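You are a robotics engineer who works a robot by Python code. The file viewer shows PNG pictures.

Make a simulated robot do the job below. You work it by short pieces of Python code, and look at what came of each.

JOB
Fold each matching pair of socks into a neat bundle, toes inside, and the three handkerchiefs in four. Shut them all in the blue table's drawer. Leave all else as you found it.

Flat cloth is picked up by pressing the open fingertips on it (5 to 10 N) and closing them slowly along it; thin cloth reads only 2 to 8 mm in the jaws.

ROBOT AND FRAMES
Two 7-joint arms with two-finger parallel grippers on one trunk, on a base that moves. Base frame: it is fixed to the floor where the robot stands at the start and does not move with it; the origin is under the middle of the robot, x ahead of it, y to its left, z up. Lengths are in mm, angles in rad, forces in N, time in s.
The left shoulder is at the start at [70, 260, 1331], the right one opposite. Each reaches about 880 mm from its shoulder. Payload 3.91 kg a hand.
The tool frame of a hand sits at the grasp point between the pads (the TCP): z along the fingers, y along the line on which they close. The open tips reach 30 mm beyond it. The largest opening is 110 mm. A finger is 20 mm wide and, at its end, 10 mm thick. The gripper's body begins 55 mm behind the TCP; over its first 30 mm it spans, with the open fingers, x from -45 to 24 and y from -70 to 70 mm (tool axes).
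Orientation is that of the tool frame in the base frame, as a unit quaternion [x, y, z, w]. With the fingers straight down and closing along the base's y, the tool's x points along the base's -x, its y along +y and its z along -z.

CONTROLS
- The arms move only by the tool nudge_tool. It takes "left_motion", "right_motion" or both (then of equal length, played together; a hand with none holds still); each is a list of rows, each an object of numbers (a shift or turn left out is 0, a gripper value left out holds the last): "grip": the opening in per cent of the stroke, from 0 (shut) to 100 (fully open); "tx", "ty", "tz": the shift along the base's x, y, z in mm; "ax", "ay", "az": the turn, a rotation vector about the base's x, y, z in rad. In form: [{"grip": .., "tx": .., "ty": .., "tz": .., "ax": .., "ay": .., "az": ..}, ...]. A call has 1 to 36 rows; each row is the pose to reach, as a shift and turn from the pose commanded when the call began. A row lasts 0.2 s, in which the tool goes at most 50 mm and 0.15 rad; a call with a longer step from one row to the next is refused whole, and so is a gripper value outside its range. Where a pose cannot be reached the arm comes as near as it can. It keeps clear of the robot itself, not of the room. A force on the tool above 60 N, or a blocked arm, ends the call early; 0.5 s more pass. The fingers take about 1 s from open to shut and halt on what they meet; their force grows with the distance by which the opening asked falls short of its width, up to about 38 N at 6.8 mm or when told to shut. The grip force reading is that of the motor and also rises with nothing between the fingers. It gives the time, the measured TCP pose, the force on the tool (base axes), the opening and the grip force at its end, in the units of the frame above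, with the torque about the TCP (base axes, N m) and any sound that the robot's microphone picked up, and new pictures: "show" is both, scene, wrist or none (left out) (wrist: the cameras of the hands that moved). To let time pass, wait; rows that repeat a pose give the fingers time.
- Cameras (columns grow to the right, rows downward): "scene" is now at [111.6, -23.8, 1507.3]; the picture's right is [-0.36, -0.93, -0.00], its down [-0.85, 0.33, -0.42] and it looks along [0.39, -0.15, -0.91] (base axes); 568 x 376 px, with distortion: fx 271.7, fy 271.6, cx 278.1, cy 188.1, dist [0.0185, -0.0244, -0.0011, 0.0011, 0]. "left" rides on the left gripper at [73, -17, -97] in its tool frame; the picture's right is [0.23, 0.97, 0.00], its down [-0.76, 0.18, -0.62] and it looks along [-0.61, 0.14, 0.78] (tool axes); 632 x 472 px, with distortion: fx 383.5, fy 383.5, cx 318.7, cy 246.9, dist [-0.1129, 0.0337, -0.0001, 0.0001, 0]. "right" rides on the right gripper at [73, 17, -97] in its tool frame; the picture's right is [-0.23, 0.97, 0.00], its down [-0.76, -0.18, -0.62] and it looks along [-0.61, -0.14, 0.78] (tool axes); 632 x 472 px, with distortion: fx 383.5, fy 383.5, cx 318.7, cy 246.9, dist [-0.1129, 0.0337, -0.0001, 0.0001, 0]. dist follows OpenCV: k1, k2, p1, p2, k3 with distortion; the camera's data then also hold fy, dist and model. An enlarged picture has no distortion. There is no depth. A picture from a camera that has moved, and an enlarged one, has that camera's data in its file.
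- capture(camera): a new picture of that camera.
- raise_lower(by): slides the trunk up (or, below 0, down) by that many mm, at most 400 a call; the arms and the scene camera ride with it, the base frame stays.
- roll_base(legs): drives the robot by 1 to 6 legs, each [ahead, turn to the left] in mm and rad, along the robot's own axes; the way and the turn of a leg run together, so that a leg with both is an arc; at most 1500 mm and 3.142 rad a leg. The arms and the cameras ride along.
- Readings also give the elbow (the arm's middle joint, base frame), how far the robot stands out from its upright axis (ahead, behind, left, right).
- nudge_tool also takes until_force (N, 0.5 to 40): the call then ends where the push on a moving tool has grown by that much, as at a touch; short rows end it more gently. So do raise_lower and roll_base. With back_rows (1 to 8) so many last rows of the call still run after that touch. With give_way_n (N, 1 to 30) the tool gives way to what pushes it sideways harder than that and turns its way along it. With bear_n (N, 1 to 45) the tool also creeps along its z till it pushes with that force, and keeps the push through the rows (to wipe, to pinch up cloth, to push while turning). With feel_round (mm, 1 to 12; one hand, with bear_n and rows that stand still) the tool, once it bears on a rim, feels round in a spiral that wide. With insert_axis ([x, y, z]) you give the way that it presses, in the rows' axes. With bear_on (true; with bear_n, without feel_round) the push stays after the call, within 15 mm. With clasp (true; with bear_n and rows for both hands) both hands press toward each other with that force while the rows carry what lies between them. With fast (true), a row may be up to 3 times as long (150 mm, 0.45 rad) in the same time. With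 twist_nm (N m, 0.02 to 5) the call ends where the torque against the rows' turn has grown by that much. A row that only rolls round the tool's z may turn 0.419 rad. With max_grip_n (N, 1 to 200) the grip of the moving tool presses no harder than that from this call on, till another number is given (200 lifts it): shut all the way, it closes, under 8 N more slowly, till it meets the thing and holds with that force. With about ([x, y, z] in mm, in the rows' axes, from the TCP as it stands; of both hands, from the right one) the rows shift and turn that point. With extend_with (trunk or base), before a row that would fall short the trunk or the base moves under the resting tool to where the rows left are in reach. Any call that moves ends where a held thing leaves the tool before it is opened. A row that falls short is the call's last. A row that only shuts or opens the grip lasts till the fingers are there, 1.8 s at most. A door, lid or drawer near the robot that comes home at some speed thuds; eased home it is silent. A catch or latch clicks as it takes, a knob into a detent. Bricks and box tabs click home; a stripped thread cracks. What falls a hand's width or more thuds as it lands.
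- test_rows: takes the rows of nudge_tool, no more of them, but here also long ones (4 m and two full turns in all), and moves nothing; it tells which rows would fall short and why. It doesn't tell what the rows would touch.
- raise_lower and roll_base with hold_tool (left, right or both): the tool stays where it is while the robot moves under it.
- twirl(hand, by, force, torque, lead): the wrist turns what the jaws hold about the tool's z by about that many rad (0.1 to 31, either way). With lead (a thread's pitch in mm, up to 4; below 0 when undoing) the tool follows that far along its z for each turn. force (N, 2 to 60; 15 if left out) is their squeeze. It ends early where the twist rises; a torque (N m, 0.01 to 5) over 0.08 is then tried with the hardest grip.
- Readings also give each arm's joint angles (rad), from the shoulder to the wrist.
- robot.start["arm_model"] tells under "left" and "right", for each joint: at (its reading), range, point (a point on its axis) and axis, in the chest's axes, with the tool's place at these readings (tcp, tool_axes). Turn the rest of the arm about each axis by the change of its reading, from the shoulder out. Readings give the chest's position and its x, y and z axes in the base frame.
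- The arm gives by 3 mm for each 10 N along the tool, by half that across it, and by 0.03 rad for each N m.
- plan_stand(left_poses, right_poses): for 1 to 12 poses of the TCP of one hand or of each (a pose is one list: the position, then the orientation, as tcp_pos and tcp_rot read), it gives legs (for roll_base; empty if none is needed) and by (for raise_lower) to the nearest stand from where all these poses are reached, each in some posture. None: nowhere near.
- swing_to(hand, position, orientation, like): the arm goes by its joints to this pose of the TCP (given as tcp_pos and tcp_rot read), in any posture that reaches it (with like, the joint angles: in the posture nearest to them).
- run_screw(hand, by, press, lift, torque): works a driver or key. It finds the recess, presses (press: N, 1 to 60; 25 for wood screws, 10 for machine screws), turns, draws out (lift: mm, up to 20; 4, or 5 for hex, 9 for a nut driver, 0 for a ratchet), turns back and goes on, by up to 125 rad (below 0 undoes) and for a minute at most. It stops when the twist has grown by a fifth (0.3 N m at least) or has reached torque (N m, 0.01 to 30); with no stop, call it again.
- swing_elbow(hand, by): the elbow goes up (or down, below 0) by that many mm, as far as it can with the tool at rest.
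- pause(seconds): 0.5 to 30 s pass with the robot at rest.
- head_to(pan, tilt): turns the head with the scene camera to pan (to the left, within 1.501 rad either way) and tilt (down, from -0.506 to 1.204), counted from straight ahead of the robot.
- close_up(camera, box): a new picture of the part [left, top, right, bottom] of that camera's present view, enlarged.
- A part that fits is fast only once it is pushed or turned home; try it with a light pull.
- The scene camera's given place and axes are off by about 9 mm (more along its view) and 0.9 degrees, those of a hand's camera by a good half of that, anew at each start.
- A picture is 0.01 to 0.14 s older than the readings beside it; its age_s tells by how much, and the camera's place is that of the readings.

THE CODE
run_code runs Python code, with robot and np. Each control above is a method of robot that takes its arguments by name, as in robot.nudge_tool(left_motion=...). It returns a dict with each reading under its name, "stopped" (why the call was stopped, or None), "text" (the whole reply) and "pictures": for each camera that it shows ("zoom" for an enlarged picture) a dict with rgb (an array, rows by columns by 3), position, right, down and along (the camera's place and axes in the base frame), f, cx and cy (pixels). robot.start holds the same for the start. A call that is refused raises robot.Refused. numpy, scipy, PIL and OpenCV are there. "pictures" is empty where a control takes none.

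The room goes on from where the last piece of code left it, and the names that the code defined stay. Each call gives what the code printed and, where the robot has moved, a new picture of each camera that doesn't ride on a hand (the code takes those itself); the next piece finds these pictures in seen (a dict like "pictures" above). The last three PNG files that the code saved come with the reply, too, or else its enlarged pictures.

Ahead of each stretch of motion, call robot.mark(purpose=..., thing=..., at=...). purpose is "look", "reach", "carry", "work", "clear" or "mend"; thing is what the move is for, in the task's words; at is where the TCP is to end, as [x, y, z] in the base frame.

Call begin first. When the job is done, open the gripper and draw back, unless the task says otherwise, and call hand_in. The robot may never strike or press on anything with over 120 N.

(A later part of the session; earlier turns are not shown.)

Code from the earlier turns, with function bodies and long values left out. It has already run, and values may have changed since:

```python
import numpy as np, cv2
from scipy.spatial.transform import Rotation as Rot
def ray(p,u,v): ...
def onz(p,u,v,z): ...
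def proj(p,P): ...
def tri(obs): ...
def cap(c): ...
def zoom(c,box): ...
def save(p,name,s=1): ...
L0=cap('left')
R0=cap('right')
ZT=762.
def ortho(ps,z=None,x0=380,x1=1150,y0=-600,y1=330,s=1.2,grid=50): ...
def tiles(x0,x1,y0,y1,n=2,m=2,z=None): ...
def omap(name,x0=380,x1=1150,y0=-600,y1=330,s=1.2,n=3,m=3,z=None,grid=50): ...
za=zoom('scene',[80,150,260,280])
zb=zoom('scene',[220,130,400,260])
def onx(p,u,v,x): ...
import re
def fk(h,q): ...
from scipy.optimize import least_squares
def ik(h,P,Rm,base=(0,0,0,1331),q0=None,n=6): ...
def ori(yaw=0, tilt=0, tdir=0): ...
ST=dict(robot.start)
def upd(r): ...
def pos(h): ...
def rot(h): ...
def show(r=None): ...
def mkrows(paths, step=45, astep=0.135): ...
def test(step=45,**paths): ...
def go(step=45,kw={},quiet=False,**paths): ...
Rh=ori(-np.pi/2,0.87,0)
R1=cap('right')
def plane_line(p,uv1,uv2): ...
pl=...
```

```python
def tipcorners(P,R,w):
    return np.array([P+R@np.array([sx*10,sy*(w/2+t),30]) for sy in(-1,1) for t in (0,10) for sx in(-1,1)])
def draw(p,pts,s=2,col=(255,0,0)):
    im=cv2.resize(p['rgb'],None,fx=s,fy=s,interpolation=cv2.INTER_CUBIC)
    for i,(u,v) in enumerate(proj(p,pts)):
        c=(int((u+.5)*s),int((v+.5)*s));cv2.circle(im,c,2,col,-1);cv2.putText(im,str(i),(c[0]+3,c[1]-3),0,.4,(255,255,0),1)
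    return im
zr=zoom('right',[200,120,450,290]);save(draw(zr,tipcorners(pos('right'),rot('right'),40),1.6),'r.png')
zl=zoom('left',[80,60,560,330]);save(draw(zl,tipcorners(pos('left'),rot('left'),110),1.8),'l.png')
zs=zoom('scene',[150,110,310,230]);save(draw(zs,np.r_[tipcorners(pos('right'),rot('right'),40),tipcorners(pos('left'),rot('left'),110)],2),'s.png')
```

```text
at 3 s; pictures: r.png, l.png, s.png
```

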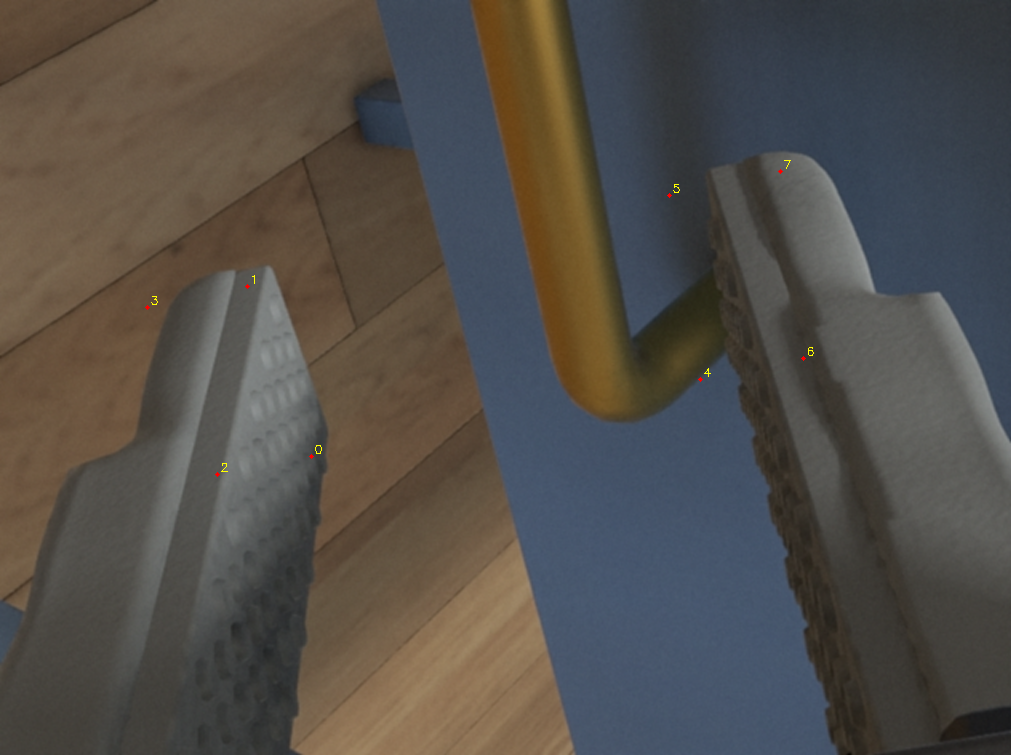

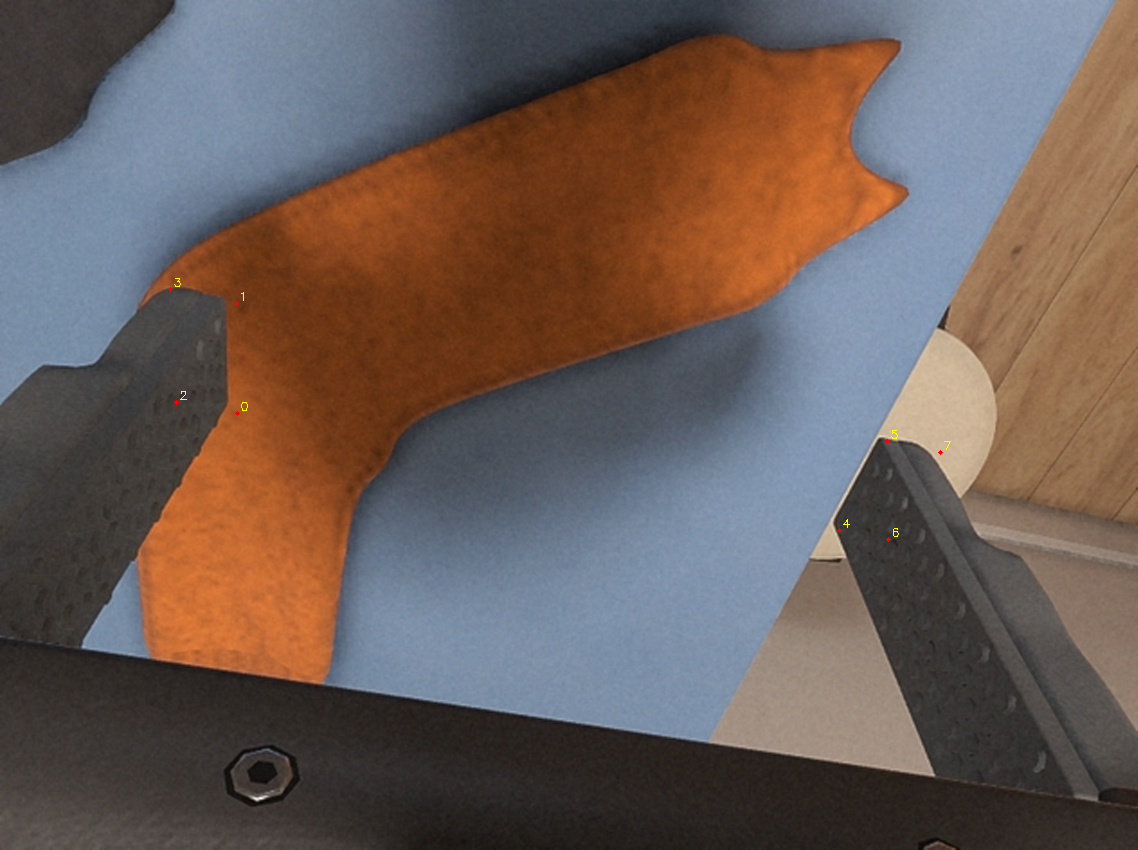

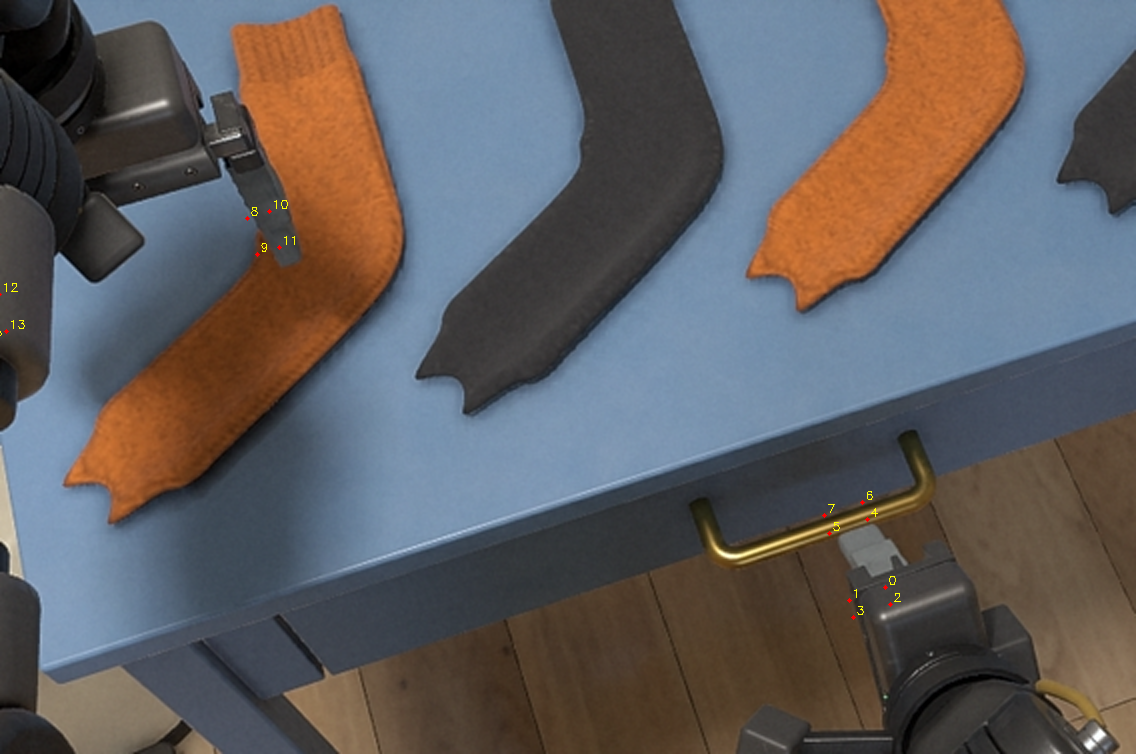

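```python
CAL={c:np.zeros(6) for c in('scene','left','right')}
def corr(p,c,x=None):
    x=CAL[c] if x is None else x
    raw=p.get('raw',p)
    Rc=np.array([raw['right'],raw['down'],raw['along']]).T
    R2=Rc@Rot.from_rotvec(x[3:]).as_matrix()
    q=dict(raw);q.update(position=np.array(raw['position'])+Rc@x[:3],right=R2[:,0],down=R2[:,1],along=R2[:,2],raw=raw,cam=c);return q
def px(u,v,s): return ((u+.5)/s-.5,(v+.5)/s-.5)
tr=tipcorners(pos('right'),rot('right'),40);tl=tipcorners(pos('left'),rot('left'),110)
KN=[('right',zr,px(270,266,1.6),tr[1],.6),('right',zr,px(328,436,1.6),tr[0],.8),('right',zr,px(707,170,1.6),tr[5],.6),
    ('left',zl,px(226,298,1.8),tl[1],.6),('left',zl,px(228,404,1.8),tl[0],.8),('left',zl,px(879,437,1.8),tl[5],.6),('left',zl,px(834,522,1.8),tl[4],.8),
    ('scene',zs,px(277,266,2),tl[1],1.5),('scene',zs,px(300,260,2),tl[3],1.5),('scene',zs,px(838,537,2),(tr[7]*.6+tr[5]*.4),2),('scene',zs,px(875,523,2),(tr[6]*.6+tr[4]*.4),2)]
FT={'toeA':[('scene',zs,px(65,485,2)),('left',zl,px(908,190,1.8))],
    'toeB':[('scene',zs,px(111,523,2)),('left',zl,px(901,41,1.8))],
    'dtoe':[('scene',zs,px(416,377,2)),('left',L0,(154,12))],
    'otoe':[('scene',zs,px(801,311,2)),('right',R1,px(918,64,1.5))],
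    'bend':[('scene',zs,px(922,490,2)),('right',zr,px(605,380,1.6)),('right',R0,(481,233))],
    'root':[('scene',zs,px(908,436,2)),('right',R0,(476,267))],
    'leg':[('scene',zb,px(648,518,2)),('right',R0,(252,87))]}
ZC={'leg':0.}
def BA(KN,FT,ZC,same=()):
    names=list(FT);cams=['scene','left','right']
    X0=[tri([(corr(p,c),*uv) for c,p,uv in FT[n]])[0] if len(FT[n])>1 else onz(corr(FT[n][0][1],FT[n][0][0]),*FT[n][0][2],ZC.get(n,ZT)) for n in names]
    sig={'scene':np.r_[5,5,7,[.009]*3],'left':np.r_[3,3,4,[.005]*3],'right':np.r_[3,3,4,[.005]*3]}
    def f(x):
        C={c:x[6*i:6*i+6]*sig[c] for i,c in enumerate(cams)};X=x[18:].reshape(-1,3);r=[x[:18]]
        for c,p,uv,P,s in KN:
            o,d=ray(corr(p,c,C[c]),*uv);r.append(np.cross(P-o,d)/s)
        for n,P in zip(names,X):
            for c,p,uv in FT[n]:
                o,d=ray(corr(p,c,C[c]),*uv);r.append(np.cross(P-o,d)/(1+np.linalg.norm(P-o)/700))
            if n in ZC: r.append([(P[2]-ZC[n])/1.5])
        for g in same:
            zz=np.array([X[names.index(n)][2] for n in g]);r.append((zz-zz.mean())/1.5)
        return np.concatenate(r)
    o=least_squares(f,np.r_[np.concatenate([CAL[c]/sig[c] for c in cams]),np.ravel(X0)])
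    for i,c in enumerate(cams): CAL[c]=o.x[6*i:6*i+6]*sig[c];print(c,CAL[c][:3],np.round(np.degrees(CAL[c][3:]),2).tolist())
    print('cost',o.cost,'max res',np.abs(o.fun[18:]).max())
    return dict(zip(names,o.x[18:].reshape(-1,3)))
SAME=[('toeA','toeB','dtoe','otoe')]
X=BA(KN,FT,ZC,SAME);print(X)
pl=[plane_line(corr(R1,'right'),(470/1.5,70/1.5),(517/1.5,280/1.5)),plane_line(corr(R0,'right'),(510,224),(615,203)),plane_line(corr(zb,'scene'),(290/2,391/2),(410/2,353/2))]
for ids in ([0,1],[0,2],[1,2],[0,1,2]):
    A=np.array([[pl[i][1][0],pl[i][1][2]] for i in ids]);b=np.array([pl[i][1]@pl[i][0]+pl[i][1][1]*135 for i in ids])
    print(ids,np.linalg.lstsq(A,b,rcond=None)[0])
```

```text
scene [-9.  -0.6 -2. ] [0.59, 0.11, -0.85]
left [1.3 0.8 0.4] [-0.04, 0.03, -0.03]
right [-3.2  1.   6.9] [-0.01, 0.22, 0.59]
cost 47.76188246597684 max res 5.594300544123133
{'toeA': array([568.7, 215.4, 780.3]), 'toeB': array([540.8, 199. , 780.5]), 'dtoe': array([567.9,  46.6, 780.4]), 'otoe': array([ 543.5, -127. ,  780.3]), 'bend': array([ 474.9, -188.6,  671.3]), 'root': array([ 509.8, -191. ,  668.5]), 'leg': array([ 499.5, -457.6,   -0.1])}
[0, 1] [465.4 679.1]
[0, 2] [465.8 678.8]
[1, 2] [465.9 678.6]
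[0, 1, 2] [465.8 678.7]
at 3 s; pictures: none, as the robot has not moved
```

```python
def resid(KN,FT,X):
    for c,p,uv,P,s in KN:
        o,d=ray(corr(p,c),*uv);e=(P-o)-d*((P-o)@d);print('K',c,e)
    for n in FT:
        for c,p,uv in FT[n]:
            o,d=ray(corr(p,c),*uv);P=X[n];e=(P-o)-d*((P-o)@d);print(n,c,e)
resid(KN,FT,X)
zr2=zoom('right',[470,0,632,260]);save(zr2,'r.png',1.6)
save(R0,'r0.png',2)
```

```text
K right [-0.3  0.4 -0.4]
K right [-0.2 -0.5  0.2]
K right [ 0.3  0.6 -0. ]
K left [-0.2  0.1 -0.1]
K left [0.5 0.1 0.3]
K left [-0.3  0.1 -0.1]
K left [ 0.6 -0.2  0.2]
K scene [ 0.2 -1.3 -0. ]
K scene [ 0.5 -1.1  0.2]
K scene [-2.  -0.7 -0.7]
K scene [-2.7 -0.9 -1. ]
toeA scene [ 0.4 -0.1  0.2]
toeA left [-0.1  0.  -0. ]
toeB scene [-0.2  0.6  0.1]
toeB left [ 0.1 -0.2 -0.1]
dtoe scene [-0.3 -0.  -0.2]
dtoe left [0.1 0.  0. ]
otoe scene [ 4.  14.5 -0.2]
otoe right [-1.3 -5.1  0.1]
bend scene [ 0.5 -3.5  0.9]
bend right [ 0.2  0.5 -0.3]
bend right [-0.4  0.8 -0.1]
root scene [ 0.9 -0.8  0.6]
root right [-0.3  0.3 -0.2]
leg scene [-0.1 -4.7  1.3]
leg right [ 0.1  2.3 -0.5]
at 3 s; pictures: r.png, r0.png
```

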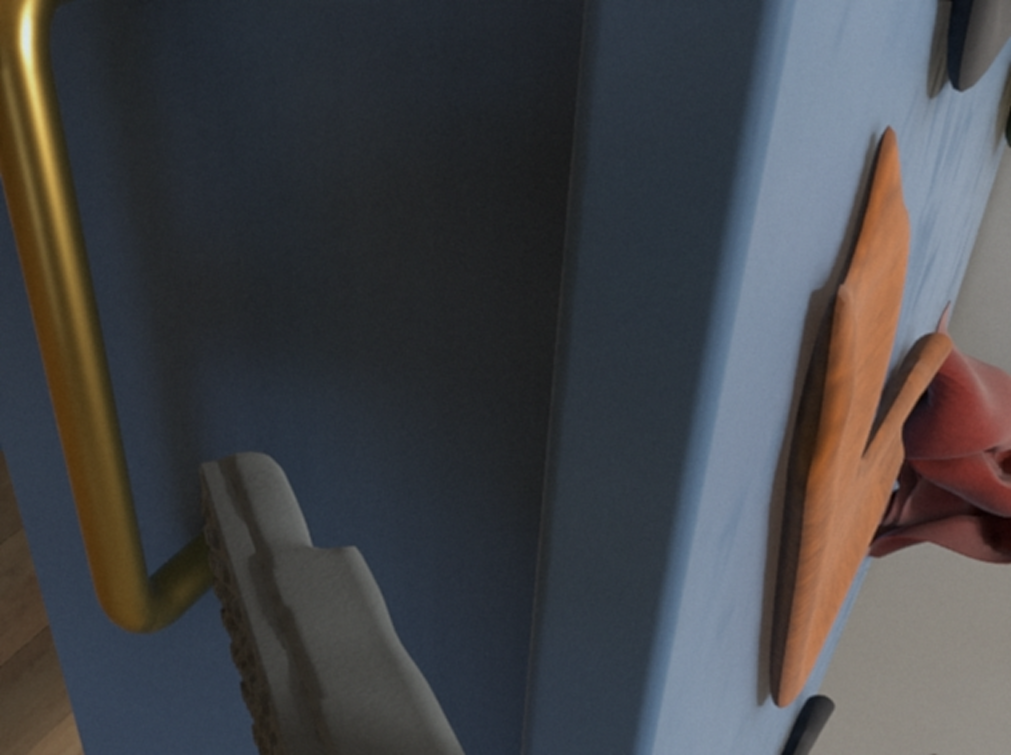

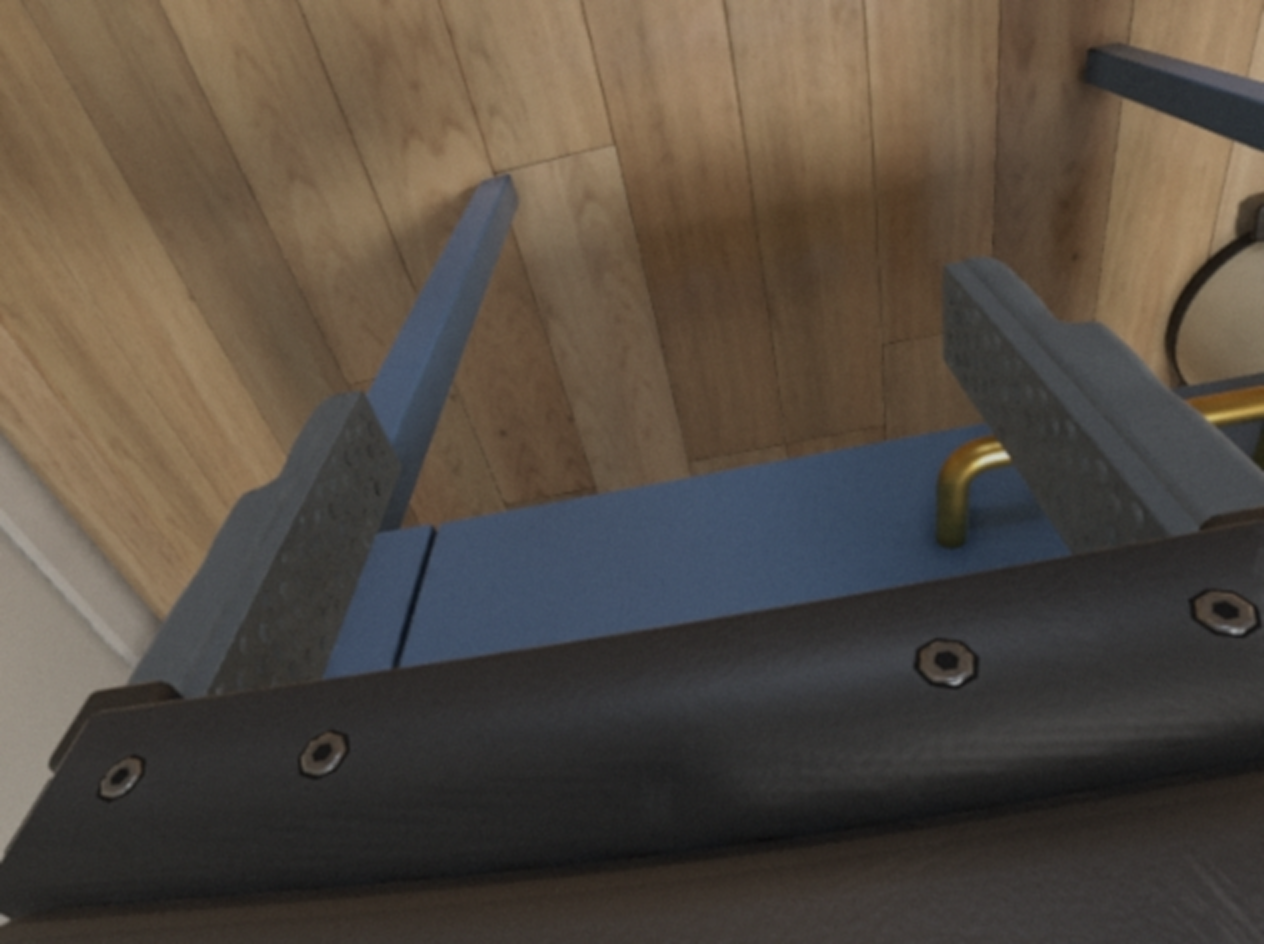

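```python
FT['otoe']=[('scene',zs,px(801,311,2)),('right',zr2,px(842,286,1.6))]
FT['otoe2']=[('scene',zs,px(747,276,2)),('right',zr2,px(890,128,1.6))]
FT['leg']=[('scene',zb,px(648,518,2)),('right',R0,px(509,175,2))]
FT['leg2']=[('scene',za,px(834,622,2)),('right',R0,px(1088,48,2))];ZC['leg2']=0.
FT['bend2']=[('scene',zs,px(730,558,2)),('right',zr2,px(32,0,1.6))]
del FT['bend2']
SAME=[('toeA','toeB','dtoe','otoe','otoe2')]
X=BA(KN,FT,ZC,SAME);print(X)
pl=[plane_line(corr(R1,'right'),(470/1.5,70/1.5),(517/1.5,280/1.5)),plane_line(corr(R0,'right'),(510,224),(615,203)),plane_line(corr(zb,'scene'),(290/2,391/2),(410/2,353/2))]
for ids in ([0,1],[0,2],[1,2],[0,1,2]):
    A=np.array([[pl[i][1][0],pl[i][1][2]] for i in ids]);b=np.array([pl[i][1]@pl[i][0]+pl[i][1][1]*135 for i in ids])
    print(ids,np.linalg.lstsq(A,b,rcond=None)[0])
a=corr(zr2,'right');b=corr(zs,'scene')
pl2=[plane_line(a,px(770,0,1.6),px(655,754,1.6)),plane_line(b,px(400,565,2),px(1100,322,2))]
A=np.array([[q[1][0],q[1][2]] for q in pl2]);bb=np.array([q[1]@q[0]+q[1][1]*135 for q in pl2]);print('edge',np.linalg.solve(A,bb))
```

```text
scene [-6.8  1.3 -4.8] [0.67, 0.08, -0.66]
left [1.4 0.8 0.3] [-0.03, 0.0, -0.05]
right [-3.6  1.9  2.5] [0.12, 0.41, 0.27]
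cost 10.340717051616807 max res 1.0815291213408262
{'toeA': array([568.5, 214.9, 781. ]), 'toeB': array([540.8, 198.6, 781.1]), 'dtoe': array([567.8,  46.2, 780.9]), 'otoe': array([ 538.8, -141.3,  781.6]), 'bend': array([ 473. , -187.2,  673.6]), 'root': array([ 504.9, -190.6,  674.2]), 'leg': array([ 498.8, -454.3,   -0. ]), 'otoe2': array([ 567. , -124.7,  780.6]), 'leg2': array([503.3, 188.4,  -0.3])}
[0, 1] [461.5 683.2]
[0, 2] [463.5 681.4]
[1, 2] [463.9 680.3]
[0, 1, 2] [463.5 681.2]
edge [479.7 777.1]
at 3 s; pictures: none, as the robot has not moved
```

```python
ZT=777.
_cap,_zoom=cap,zoom
def cap(c): return corr(_cap(c),c)
def zoom(c,box): return corr(_zoom(c,box),c)
go(right=[([453,-135,690],Rh,38)],step=25,kw=dict(until_force=10))
if not ST['stopped']:
    go(right=[(None,None,0)])
save(cap('right'),'r.png',1.3)
```

```text
left [601.4 137.  895.6] z [0.0, 0.0, -1.0] y [0.0, 1.0, 0.0] F [-0.1 -0.1  0. ] w 110.0 gf 0.0 q [0.58, -0.12, -0.21, 1.24, 0.05, -1.83, 0.19]
right [ 453.4 -135.4  690.3] z [0.76, 0.0, -0.65] y [0.65, -0.0, 0.76] F [-0.2 -0.2 -0.1] w 37.1 gf 0.1 q [0.18, 0.27, -1.26, 1.25, 0.73, -0.62, 2.31]
base [-0.7, 1.1, -0.004] chest [0.3, -0.0, 1331.1] t 6.4
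left [601.4 137.  895.6] z [0.0, 0.0, -1.0] y [0.0, 1.0, 0.0] F [-0.2 -0.1 -0.1] w 110.0 gf 0.0 q [0.58, -0.12, -0.21, 1.24, 0.05, -1.83, 0.19]
right [ 453.7 -135.4  690.5] z [0.77, 0.0, -0.64] y [0.64, 0.0, 0.77] F [2.  0.4 1.3] w 11.7 gf 37.8 q [0.18, 0.27, -1.27, 1.24, 0.74, -0.62, 2.31]
base [-0.7, 1.1, -0.004] chest [0.4, -0.0, 1331.1] t 7.1
at 7 s; pictures: scene, r.png
```

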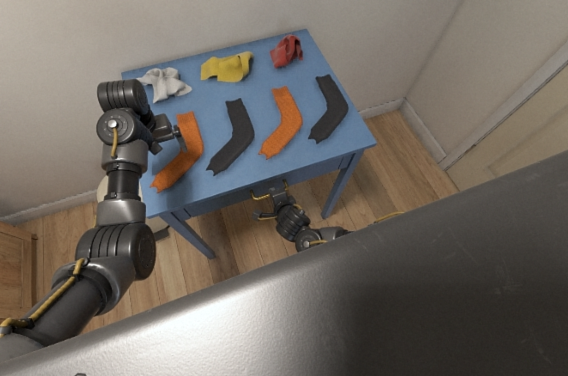

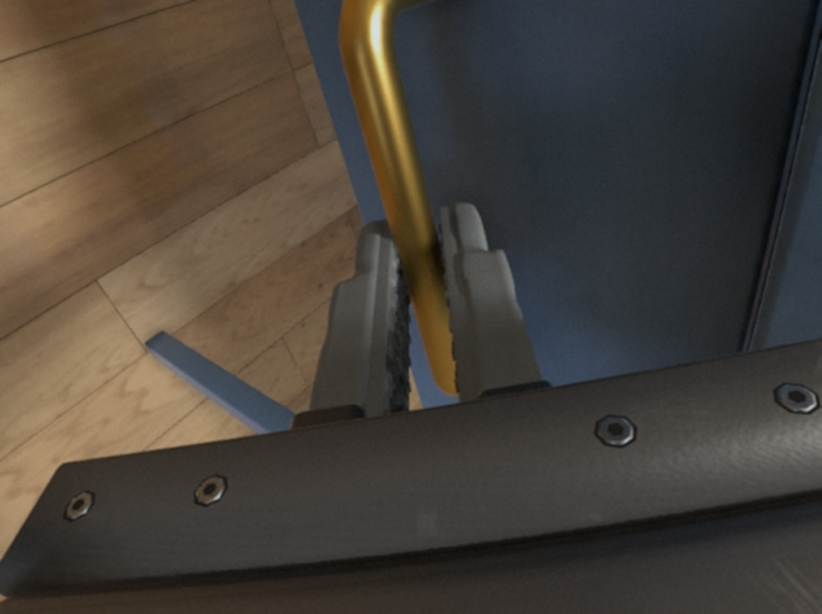

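```python
HP=pos('right').copy()
robot.mark(purpose='work',thing="blue table's drawer",at=[188,-133,690])
go(right=[(HP+[-25,0,0],None)],step=12,kw=dict(until_force=35))
if not ST['stopped'] and abs(ST['right_ft_force'][0])<25 and ST['right_grip_width']>8:
    go(right=[(HP+[-235,1.6,0],None,None,25),(HP+[-265,1.8,0],None,None,12)])
save(cap('right'),'r.png',1.3)
```

```text
left [602.7 137.2 894.7] z [-0.0, 0.0, -1.0] y [0.0, 1.0, 0.0] F [-0.3 -0.4  0.1] w 110.0 gf 0.0 q [0.59, -0.12, -0.21, 1.24, 0.05, -1.83, 0.19]
right [ 437.  -135.3  690.4] z [0.77, 0.0, -0.64] y [0.64, 0.0, 0.77] F [16.9  2.5  0. ] w 11.7 gf 37.9 q [0.16, 0.28, -1.3, 1.27, 0.8, -0.62, 2.29]
base [-0.7, 1.1, -0.004] chest [2.3, 0.4, 1330.6] t 8.5
left [602.2 137.2 895.2] z [-0.0, 0.0, -1.0] y [0.0, 1.0, 0.0] F [ 0.  -0.5 -0.1] w 110.0 gf 0.0 q [0.59, -0.12, -0.21, 1.24, 0.05, -1.83, 0.19]
right [ 188.1 -133.9  690.3] z [0.78, 0.0, -0.63] y [0.63, 0.0, 0.78] F [14.8  1.   1.2] w 11.7 gf 38.0 q [-0.29, 0.29, -1.39, 1.41, 1.22, -0.32, 2.04]
base [-0.7, 1.1, -0.004] chest [1.5, 0.4, 1331.1] t 11.3
at 11 s; pictures: scene, r.png
```

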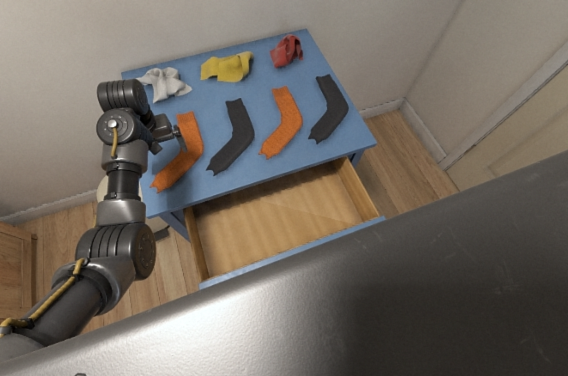

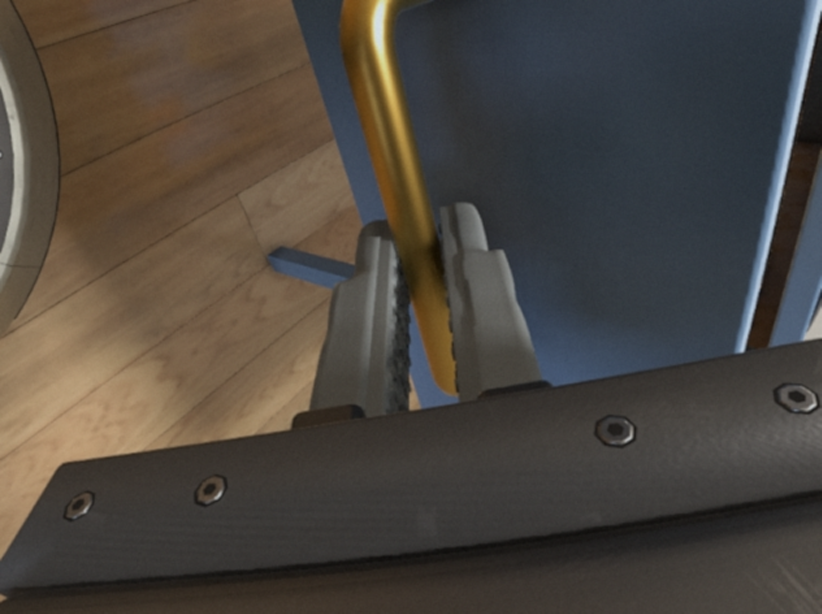

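```python
T1=omap('o.png',480,880,-540,260,s=1.6,n=2,m=4,z=ZT+5)
zd=zoom('scene',[165,135,405,295]);save(zd,'d.png',2)
R2=cap('right')
```

```text
at 11 s; pictures: o.png, d.png
```

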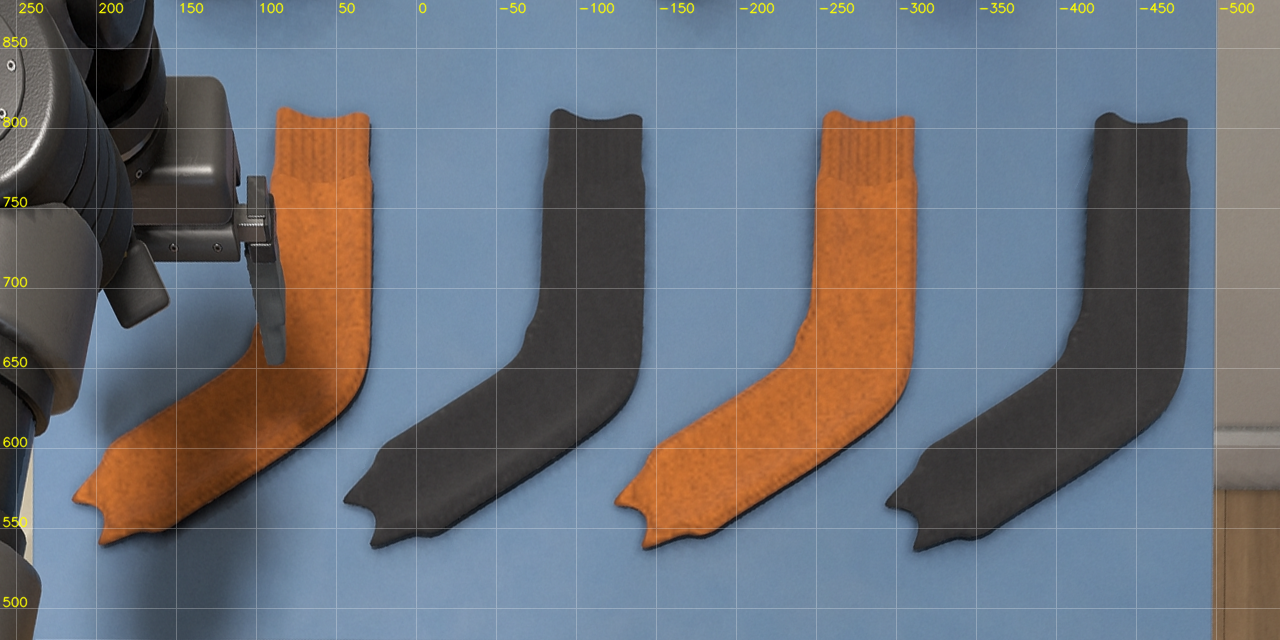

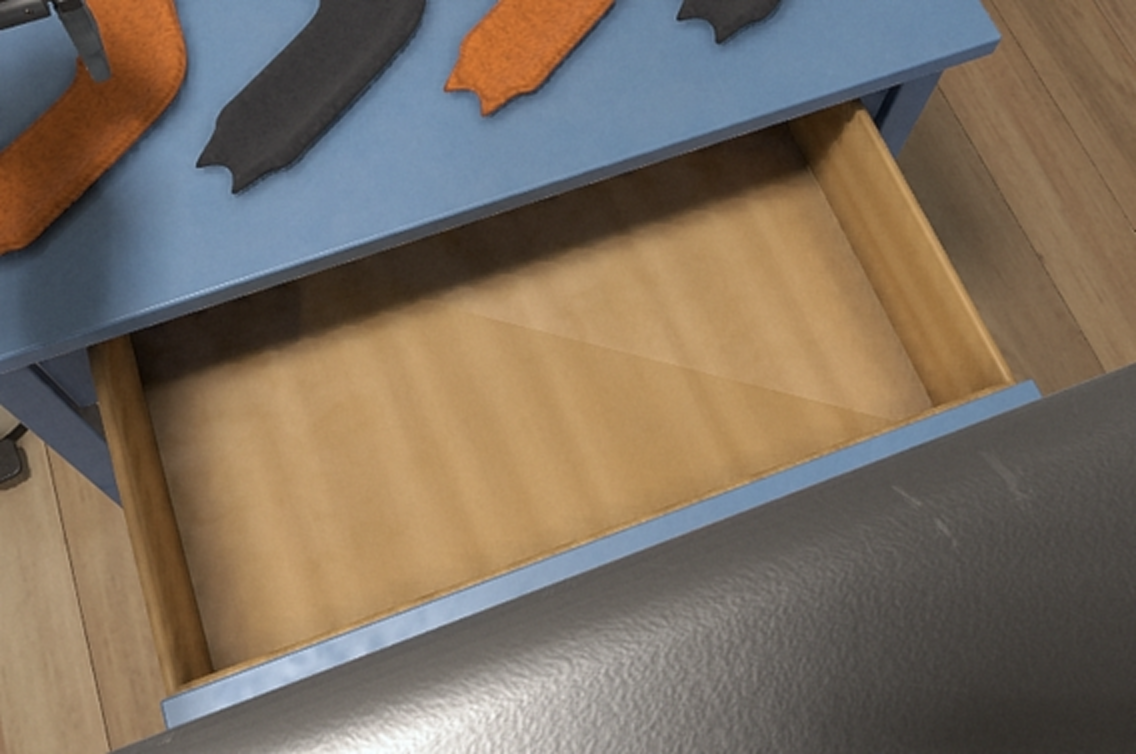

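```python
print('front top outer',onx(zd,*px(170,727,2),238),onx(zd,*px(1041,397,2),236))
print('R2 top',onx(R2,*px(800,40,1.3),238))
for z in (738,725): print(z,'front inner',onz(zd,*px(163,701,2),z),onz(zd,*px(1031,380,2),z),'side in',onz(zd,*px(178,685,2),z),onz(zd,*px(1005,384,2),z),onz(zd,*px(100,345,2),z),onz(zd,*px(853,104,2),z))
for z in (620,635,650): print(z,'floor',onz(zd,*px(214,670,2),z),onz(zd,*px(933,405,2),z),onz(zd,*px(140,380,2),z),onz(zd,*px(806,163,2),z))
CUFF={'o1':np.array([783,58.5]),'d1':np.array([782,-112.]),'o2':np.array([781,-282.]),'d2':np.array([780,-452.5])}
TOE={'o1':np.array([577,168.5]),'d1':np.array([575.5,-1.5]),'o2':np.array([574.5,-171.5]),'d2':np.array([573,-341.5])}
yT=np.radians(-58.5)
for base in [(195,-130,.3,1331),(195,-130,.3,1290),(195,-130,.2,1290),(195,-130,0,1290),(195,-130,-.1,1290)]:
    print(base)
    for s in (('o2','o1') if base[2]>.1 else ('d1','d2')):
        out=[]
        for z in (807,910):
            out.append(round(ik('left',np.r_[TOE[s],z],ori(yT,0),base,n=2)[1]))
            out.append(round(ik('left',np.r_[TOE[s],z],ori(yT,.3,yT),base,n=2)[1]))
            out.append(round(ik('right',np.r_[CUFF[s],z],ori(0,0),base,n=2)[1]))
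            out.append(round(ik('right',np.r_[CUFF[s],z],ori(0,.3,0),base,n=2)[1]))
        print(s,out)
```

```text
front top outer [238.  142.3 780.3] [ 236.  -384.5  793.5]
R2 top [238.  -90.8 751.5]
738 front inner [260.4 151.9 738. ] [ 257.8 -412.8  738. ] side in [265.9 141.8 738. ] [ 261.2 -395.8  738. ] [487.7 139.3 738. ] [ 483.1 -398.4  738. ]
725 front inner [262.8 154.7 725. ] [ 260.2 -419.4  725. ] side in [268.5 144.5 725. ] [ 263.7 -402.2  725. ] [494.  141.9 725. ] [ 489.3 -404.8  725. ]
620 floor [290.3 141.2 620. ] [ 287.9 -396.3  620. ] [507.7 141.3 620. ] [ 503.1 -396.9  620. ]
635 floor [287.3 138.5 635. ] [ 285.  -389.9  635. ] [501.  138.7 635. ] [ 496.5 -390.5  635. ]
650 floor [284.3 135.9 650. ] [ 282.  -383.5  650. ] [494.4 136.  650. ] [ 489.9 -384.   650. ]
(195, -130, 0.3, 1331)
o2 [0, 0, 0, 0, 0, 0, 0, 0]
o1 [0, 0, 21, 0, 0, 0, 0, 0]
(195, -130, 0.3, 1290)
o2 [0, 0, 0, 0, 20, 0, 0, 0]
o1 [0, 0, 10, 0, 0, 0, 0, 0]
(195, -130, 0.2, 1290)
o2 [0, 0, 0, 0, 27, 0, 0, 0]
o1 [0, 0, 13, 0, 0, 0, 17, 0]
(195, -130, 0, 1290)
d1 [0, 0, 0, 0, 0, 0, 0, 0]
d2 [38, 0, 0, 0, 43, 2, 0, 0]
(195, -130, -0.1, 1290)
d1 [0, 0, 4, 0, 0, 0, 8, 0]
d2 [19, 0, 0, 0, 20, 0, 0, 0]
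at 11 s; pictures: none, as the robot has not moved
```

```python
pathR=[(pos('right')+[-4,0,3],None,40,3),(pos('right')+[-8,0,18],None,50,12),([182,-150,790],ori(-np.pi/2,.8,0),50),([300,-290,860],ori(-.7,.45,0),50),([440,-300,880],ori(-.2,.25,0),50)]
test(right=pathR)
legs=[[30,-.66],[180,0],[35,.91]]
x=y=h=0
for d,a in legs:
    for i in range(100):
        x+=d/100*np.cos(h+a/200);y+=d/100*np.sin(h+a/200);h+=a/100
print(x,y,h)
```

```text
17 rows: right hand would fall short: row 3, 4, 13, 15 (row 3: the arm would meet the robot's body; short by 10.0 mm and 0.0 rad; another posture of the arm reaches the last pose; with extend_with the robot looks for a place from which the rows are in reach)
203.16466854526146 -126.78842786178333 0.2499999999999988
at 11 s; pictures: scene
```

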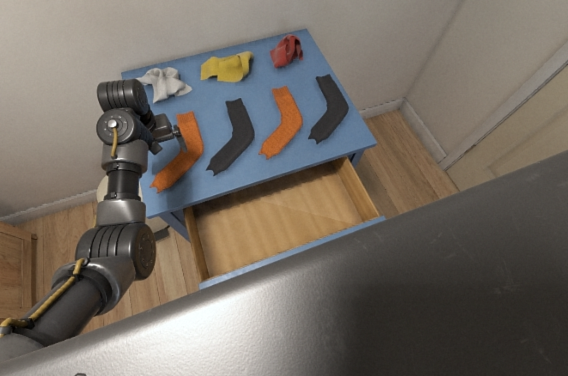

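```python
ST['right_tcp_pos']=[179.5,-133.6,690.3]
pathR=[([181,-133.6,692],None,36,1.2),([180,-140,710],ori(-np.pi/2,.86,0),48,10),([182,-165,790],ori(-np.pi/2,.8,0),50),([300,-290,850],ori(-.9,.55,0),50),([440,-300,870],ori(-.2,.35,0),50)]
test(right=pathR)
```

```text
18 rows: every row is in reach
at 11 s; pictures: scene
```

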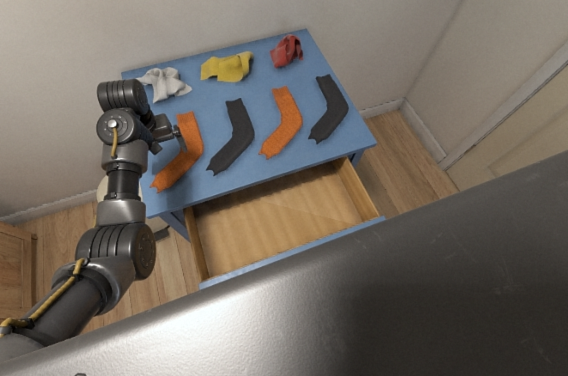

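```python
robot.mark(purpose='clear',thing="blue table's drawer handle",at=[440,-300,870])
go(right=pathR)
zd2=zoom('scene',[165,135,405,295]);save(zd2,'d.png',1.5)
R3=cap('right');save(R3,'r.png',1.3)
```

```text
left [601.1 136.7 895.9] z [0.0, 0.0, -1.0] y [0.0, 1.0, 0.0] F [-0.4  0.  -0.1] w 110.0 gf 0.0 q [0.59, -0.12, -0.21, 1.24, 0.05, -1.83, 0.19]
right [ 440.4 -300.7  870. ] z [0.34, -0.01, -0.94] y [0.19, 0.98, 0.06] F [-0.2 -0.3  0.5] w 50.8 gf 0.0 q [0.84, 0.86, -1.35, 1.99, -1.19, -0.85, 2.66]
base [-0.7, 1.1, -0.004] chest [-0.1, -0.4, 1330.6] t 15.7
at 16 s; pictures: scene, d.png, r.png
```

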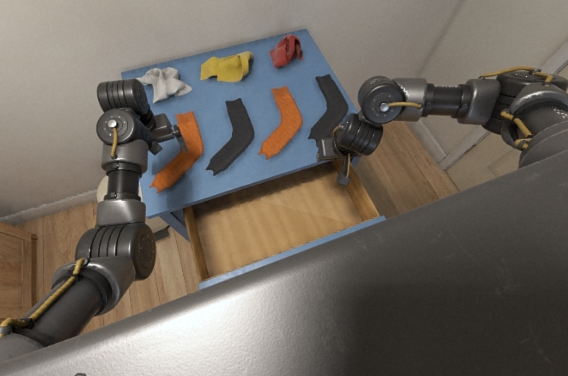

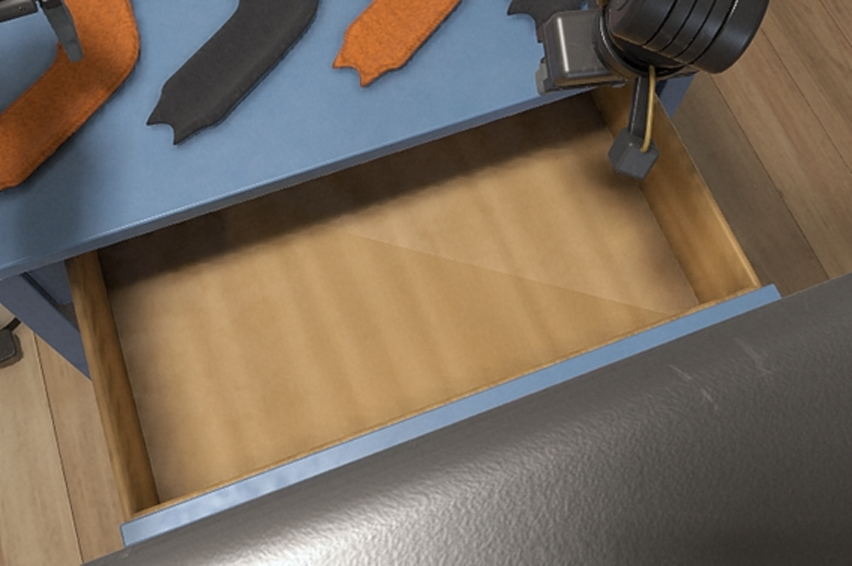

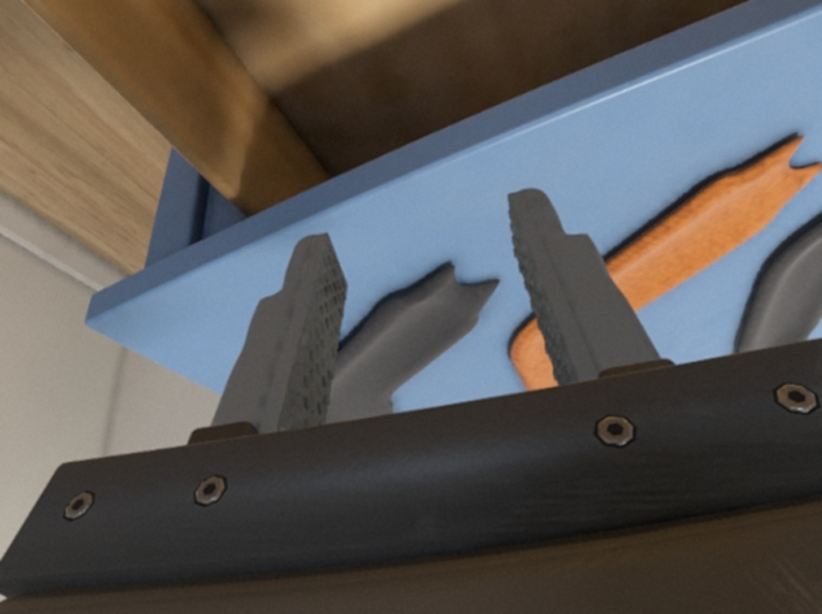

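```python
p1=plane_line(R3,px(275,103,1.3),px(332,178,1.3));p2=plane_line(zd,px(933,405,2),px(806,163,2))
A=np.array([[q[1][1],q[1][2]] for q in(p1,p2)]);b=np.array([q[1]@q[0]-q[1][0]*520 for q in(p1,p2)]);print('floor line y,z',np.linalg.solve(A,b))
robot.mark(purpose='reach',thing='orange sock',at=[781,-282,807])
r=upd(robot.roll_base(legs=[[30,-.66],[180,0],[33,.91]]));show(r);print(r['text'][-400:])
```

```text
floor line y,z [-435.3  530. ]
left [753.2 146.4 895.7] z [0.0, 0.0, -1.0] y [-0.23, 0.97, 0.0] F [-0.1 -0.1 -0.2] w 110.0 gf 0.0 q [0.58, -0.12, -0.21, 1.24, 0.05, -1.84, 0.19]
right [ 699.9 -316.   869.8] z [0.33, 0.07, -0.94] y [-0.04, 1.0, 0.06] F [-0.1 -0.4  0. ] w 50.8 gf 0.0 q [0.84, 0.86, -1.34, 1.99, -1.18, -0.85, 2.65]
base [200.3, -130.1, 0.241] chest [201.5, -128.2, 1330.6] t 22.0
 0.0
right_joint angles: [0.84, 0.86, -1.342, 1.993, -1.183, -0.852, 2.655]
right_elbow: [593.0, -576.0, 1156.0]
trunk travel left (down, up): [-841.0, 99.0]
robot x, y, heading: [200.3, -130.1, 0.241]
stands out: [650.0, 280.0, 320.0, 600.0]
chest position: [201.5, -128.2, 1330.6]
chest axes: [[0.9719, 0.2352, 0.0], [-0.2352, 0.9719, 0.0003], [0.0001, -0.0003, 1.0]]
head pan, tilt: [-0.367, 1.14]
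at 22 s; pictures: scene
```

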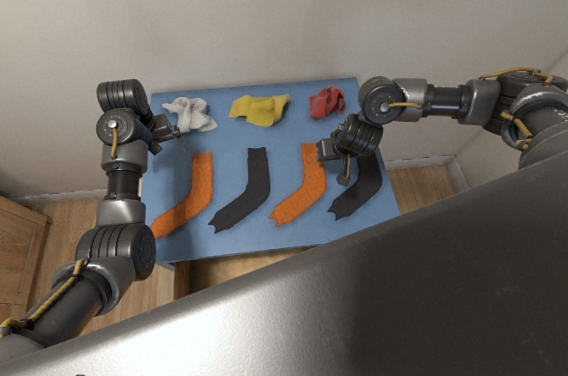

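```python
print([(y,(p1[1]@p1[0]-p1[1][0]*520-p1[1][1]*y)/p1[1][2]) for y in(-385,-396,-405)])
T2=omap('o.png',460,1100,-540,260,s=1.5,n=3,m=4,z=ZT+5)
L2=cap('left');R4=cap('right');save(L2,'l.png',1.4);save(R4,'r.png',1.4)
```

```text
[(-385, np.float64(657.7420912917167)), (-396, np.float64(629.8136519956472)), (-405, np.float64(606.9631107534085))]
at 22 s; pictures: o.png, l.png, r.png
```

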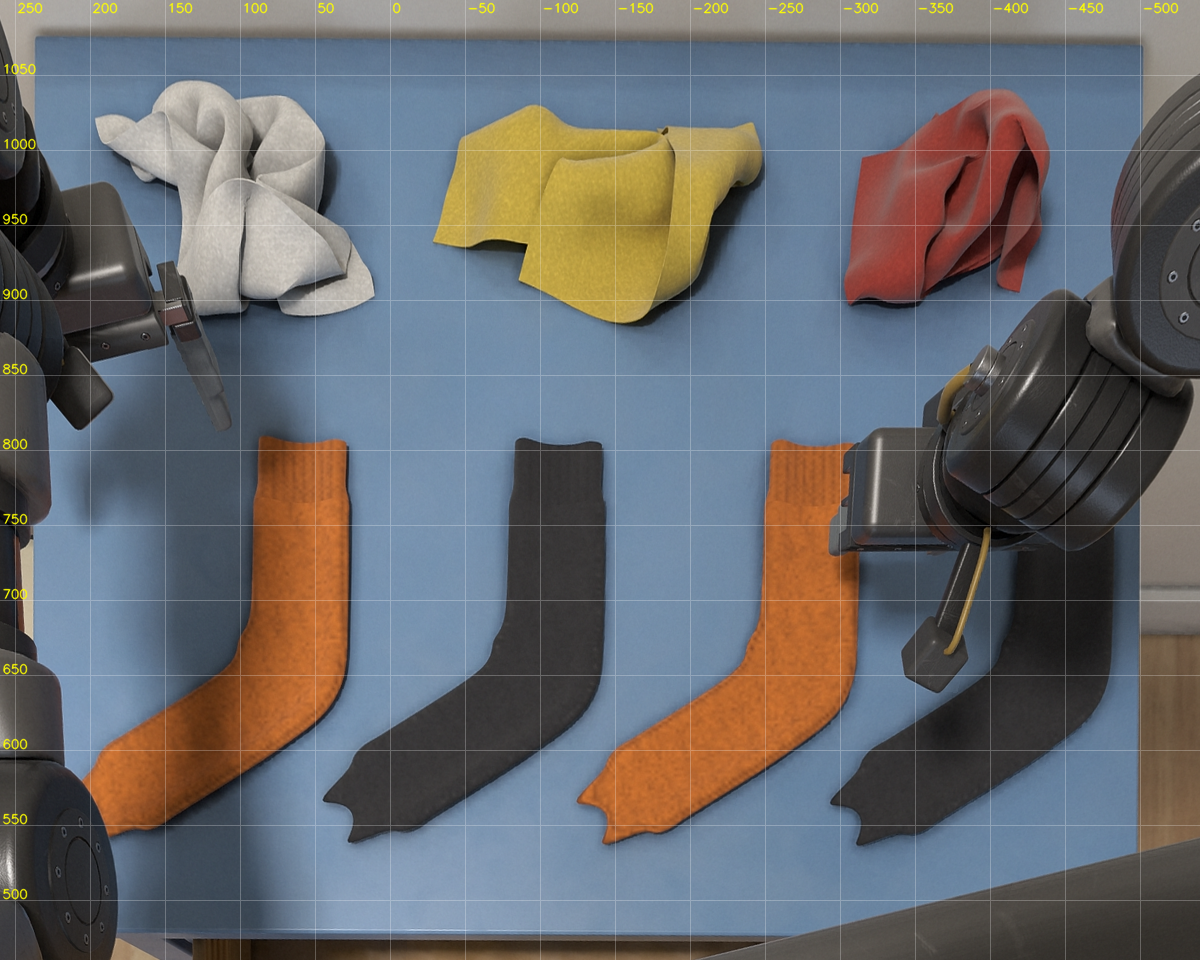

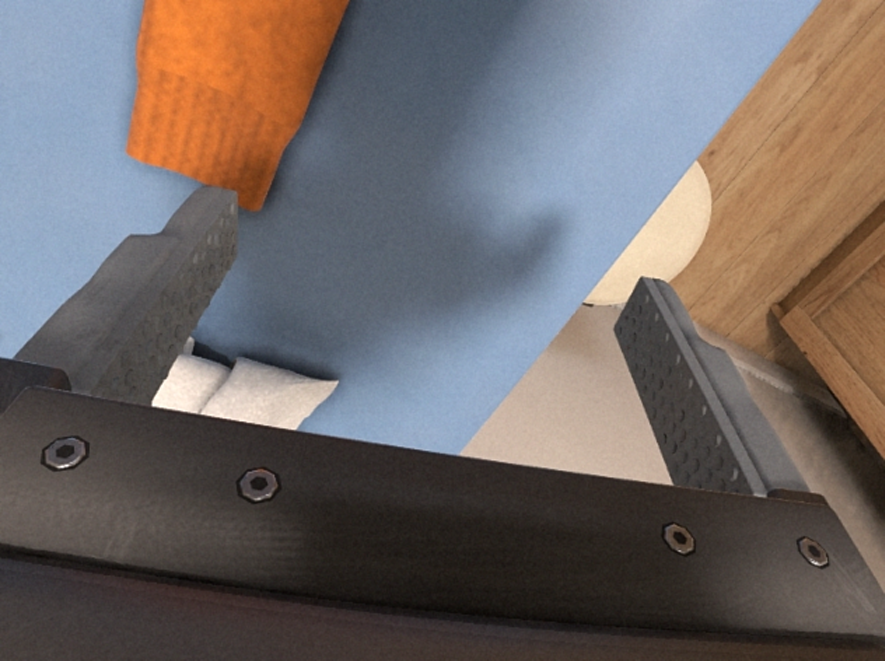

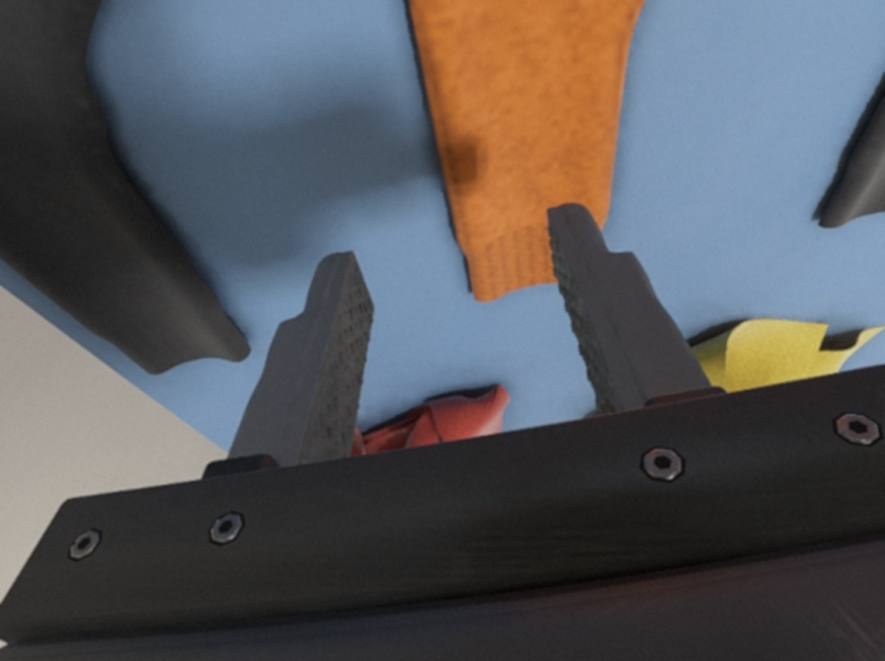

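```python
def T(tip,R): return np.array(tip,float)-30*R[:,2]
def W(xy,h,R,g=None,sp=None):
    w=(T([xy[0],xy[1],ZT+h],R),R,g)
    return w if sp is None else w+(sp,)
RL=ori(yT,.12,yT);RR=ori(0,.15,0)
appL=[W(TOE['o2']+[10,40],70,RL,48),W(TOE['o2'],22,RL,48,25)]
appR=[W(CUFF['o2']+[-10,-5],55,RR,46),W(CUFF['o2'],22,RR,46,25)]
test(left=appL+[W(TOE['o2'],0,RL),W(TOE['o2'],90,RL),W(TOE['o1'],90,RL),W(TOE['o1'],5,RL)],
     right=appR+[W(CUFF['o2'],0,RR),W(CUFF['o2'],90,RR),W(CUFF['o1'],90,RR),W(CUFF['o1'],5,RR)])
```

```text
26 rows: left hand would fall short: row 2, 3, 4, 5, 6, 7, 8, 9, 10, 11, 12, 13, 14, 15, 16, 17, 18, 19, 20, 21, 22, 23, 24, 25 (row 2: the arm would meet the robot's body; short by 18.0 mm and 0.07 rad; another posture of the arm reaches the last pose; with extend_with the robot looks for a place from which the rows are in reach)
right hand would fall short: row 24, 26 (row 24: the arm would meet the other arm; short by 37.0 mm and 0.0 rad; the last pose is in reach with the trunk moved by -100.0 mm; with extend_with the robot looks for a place from which the rows are in reach)
at 22 s; pictures: scene
```

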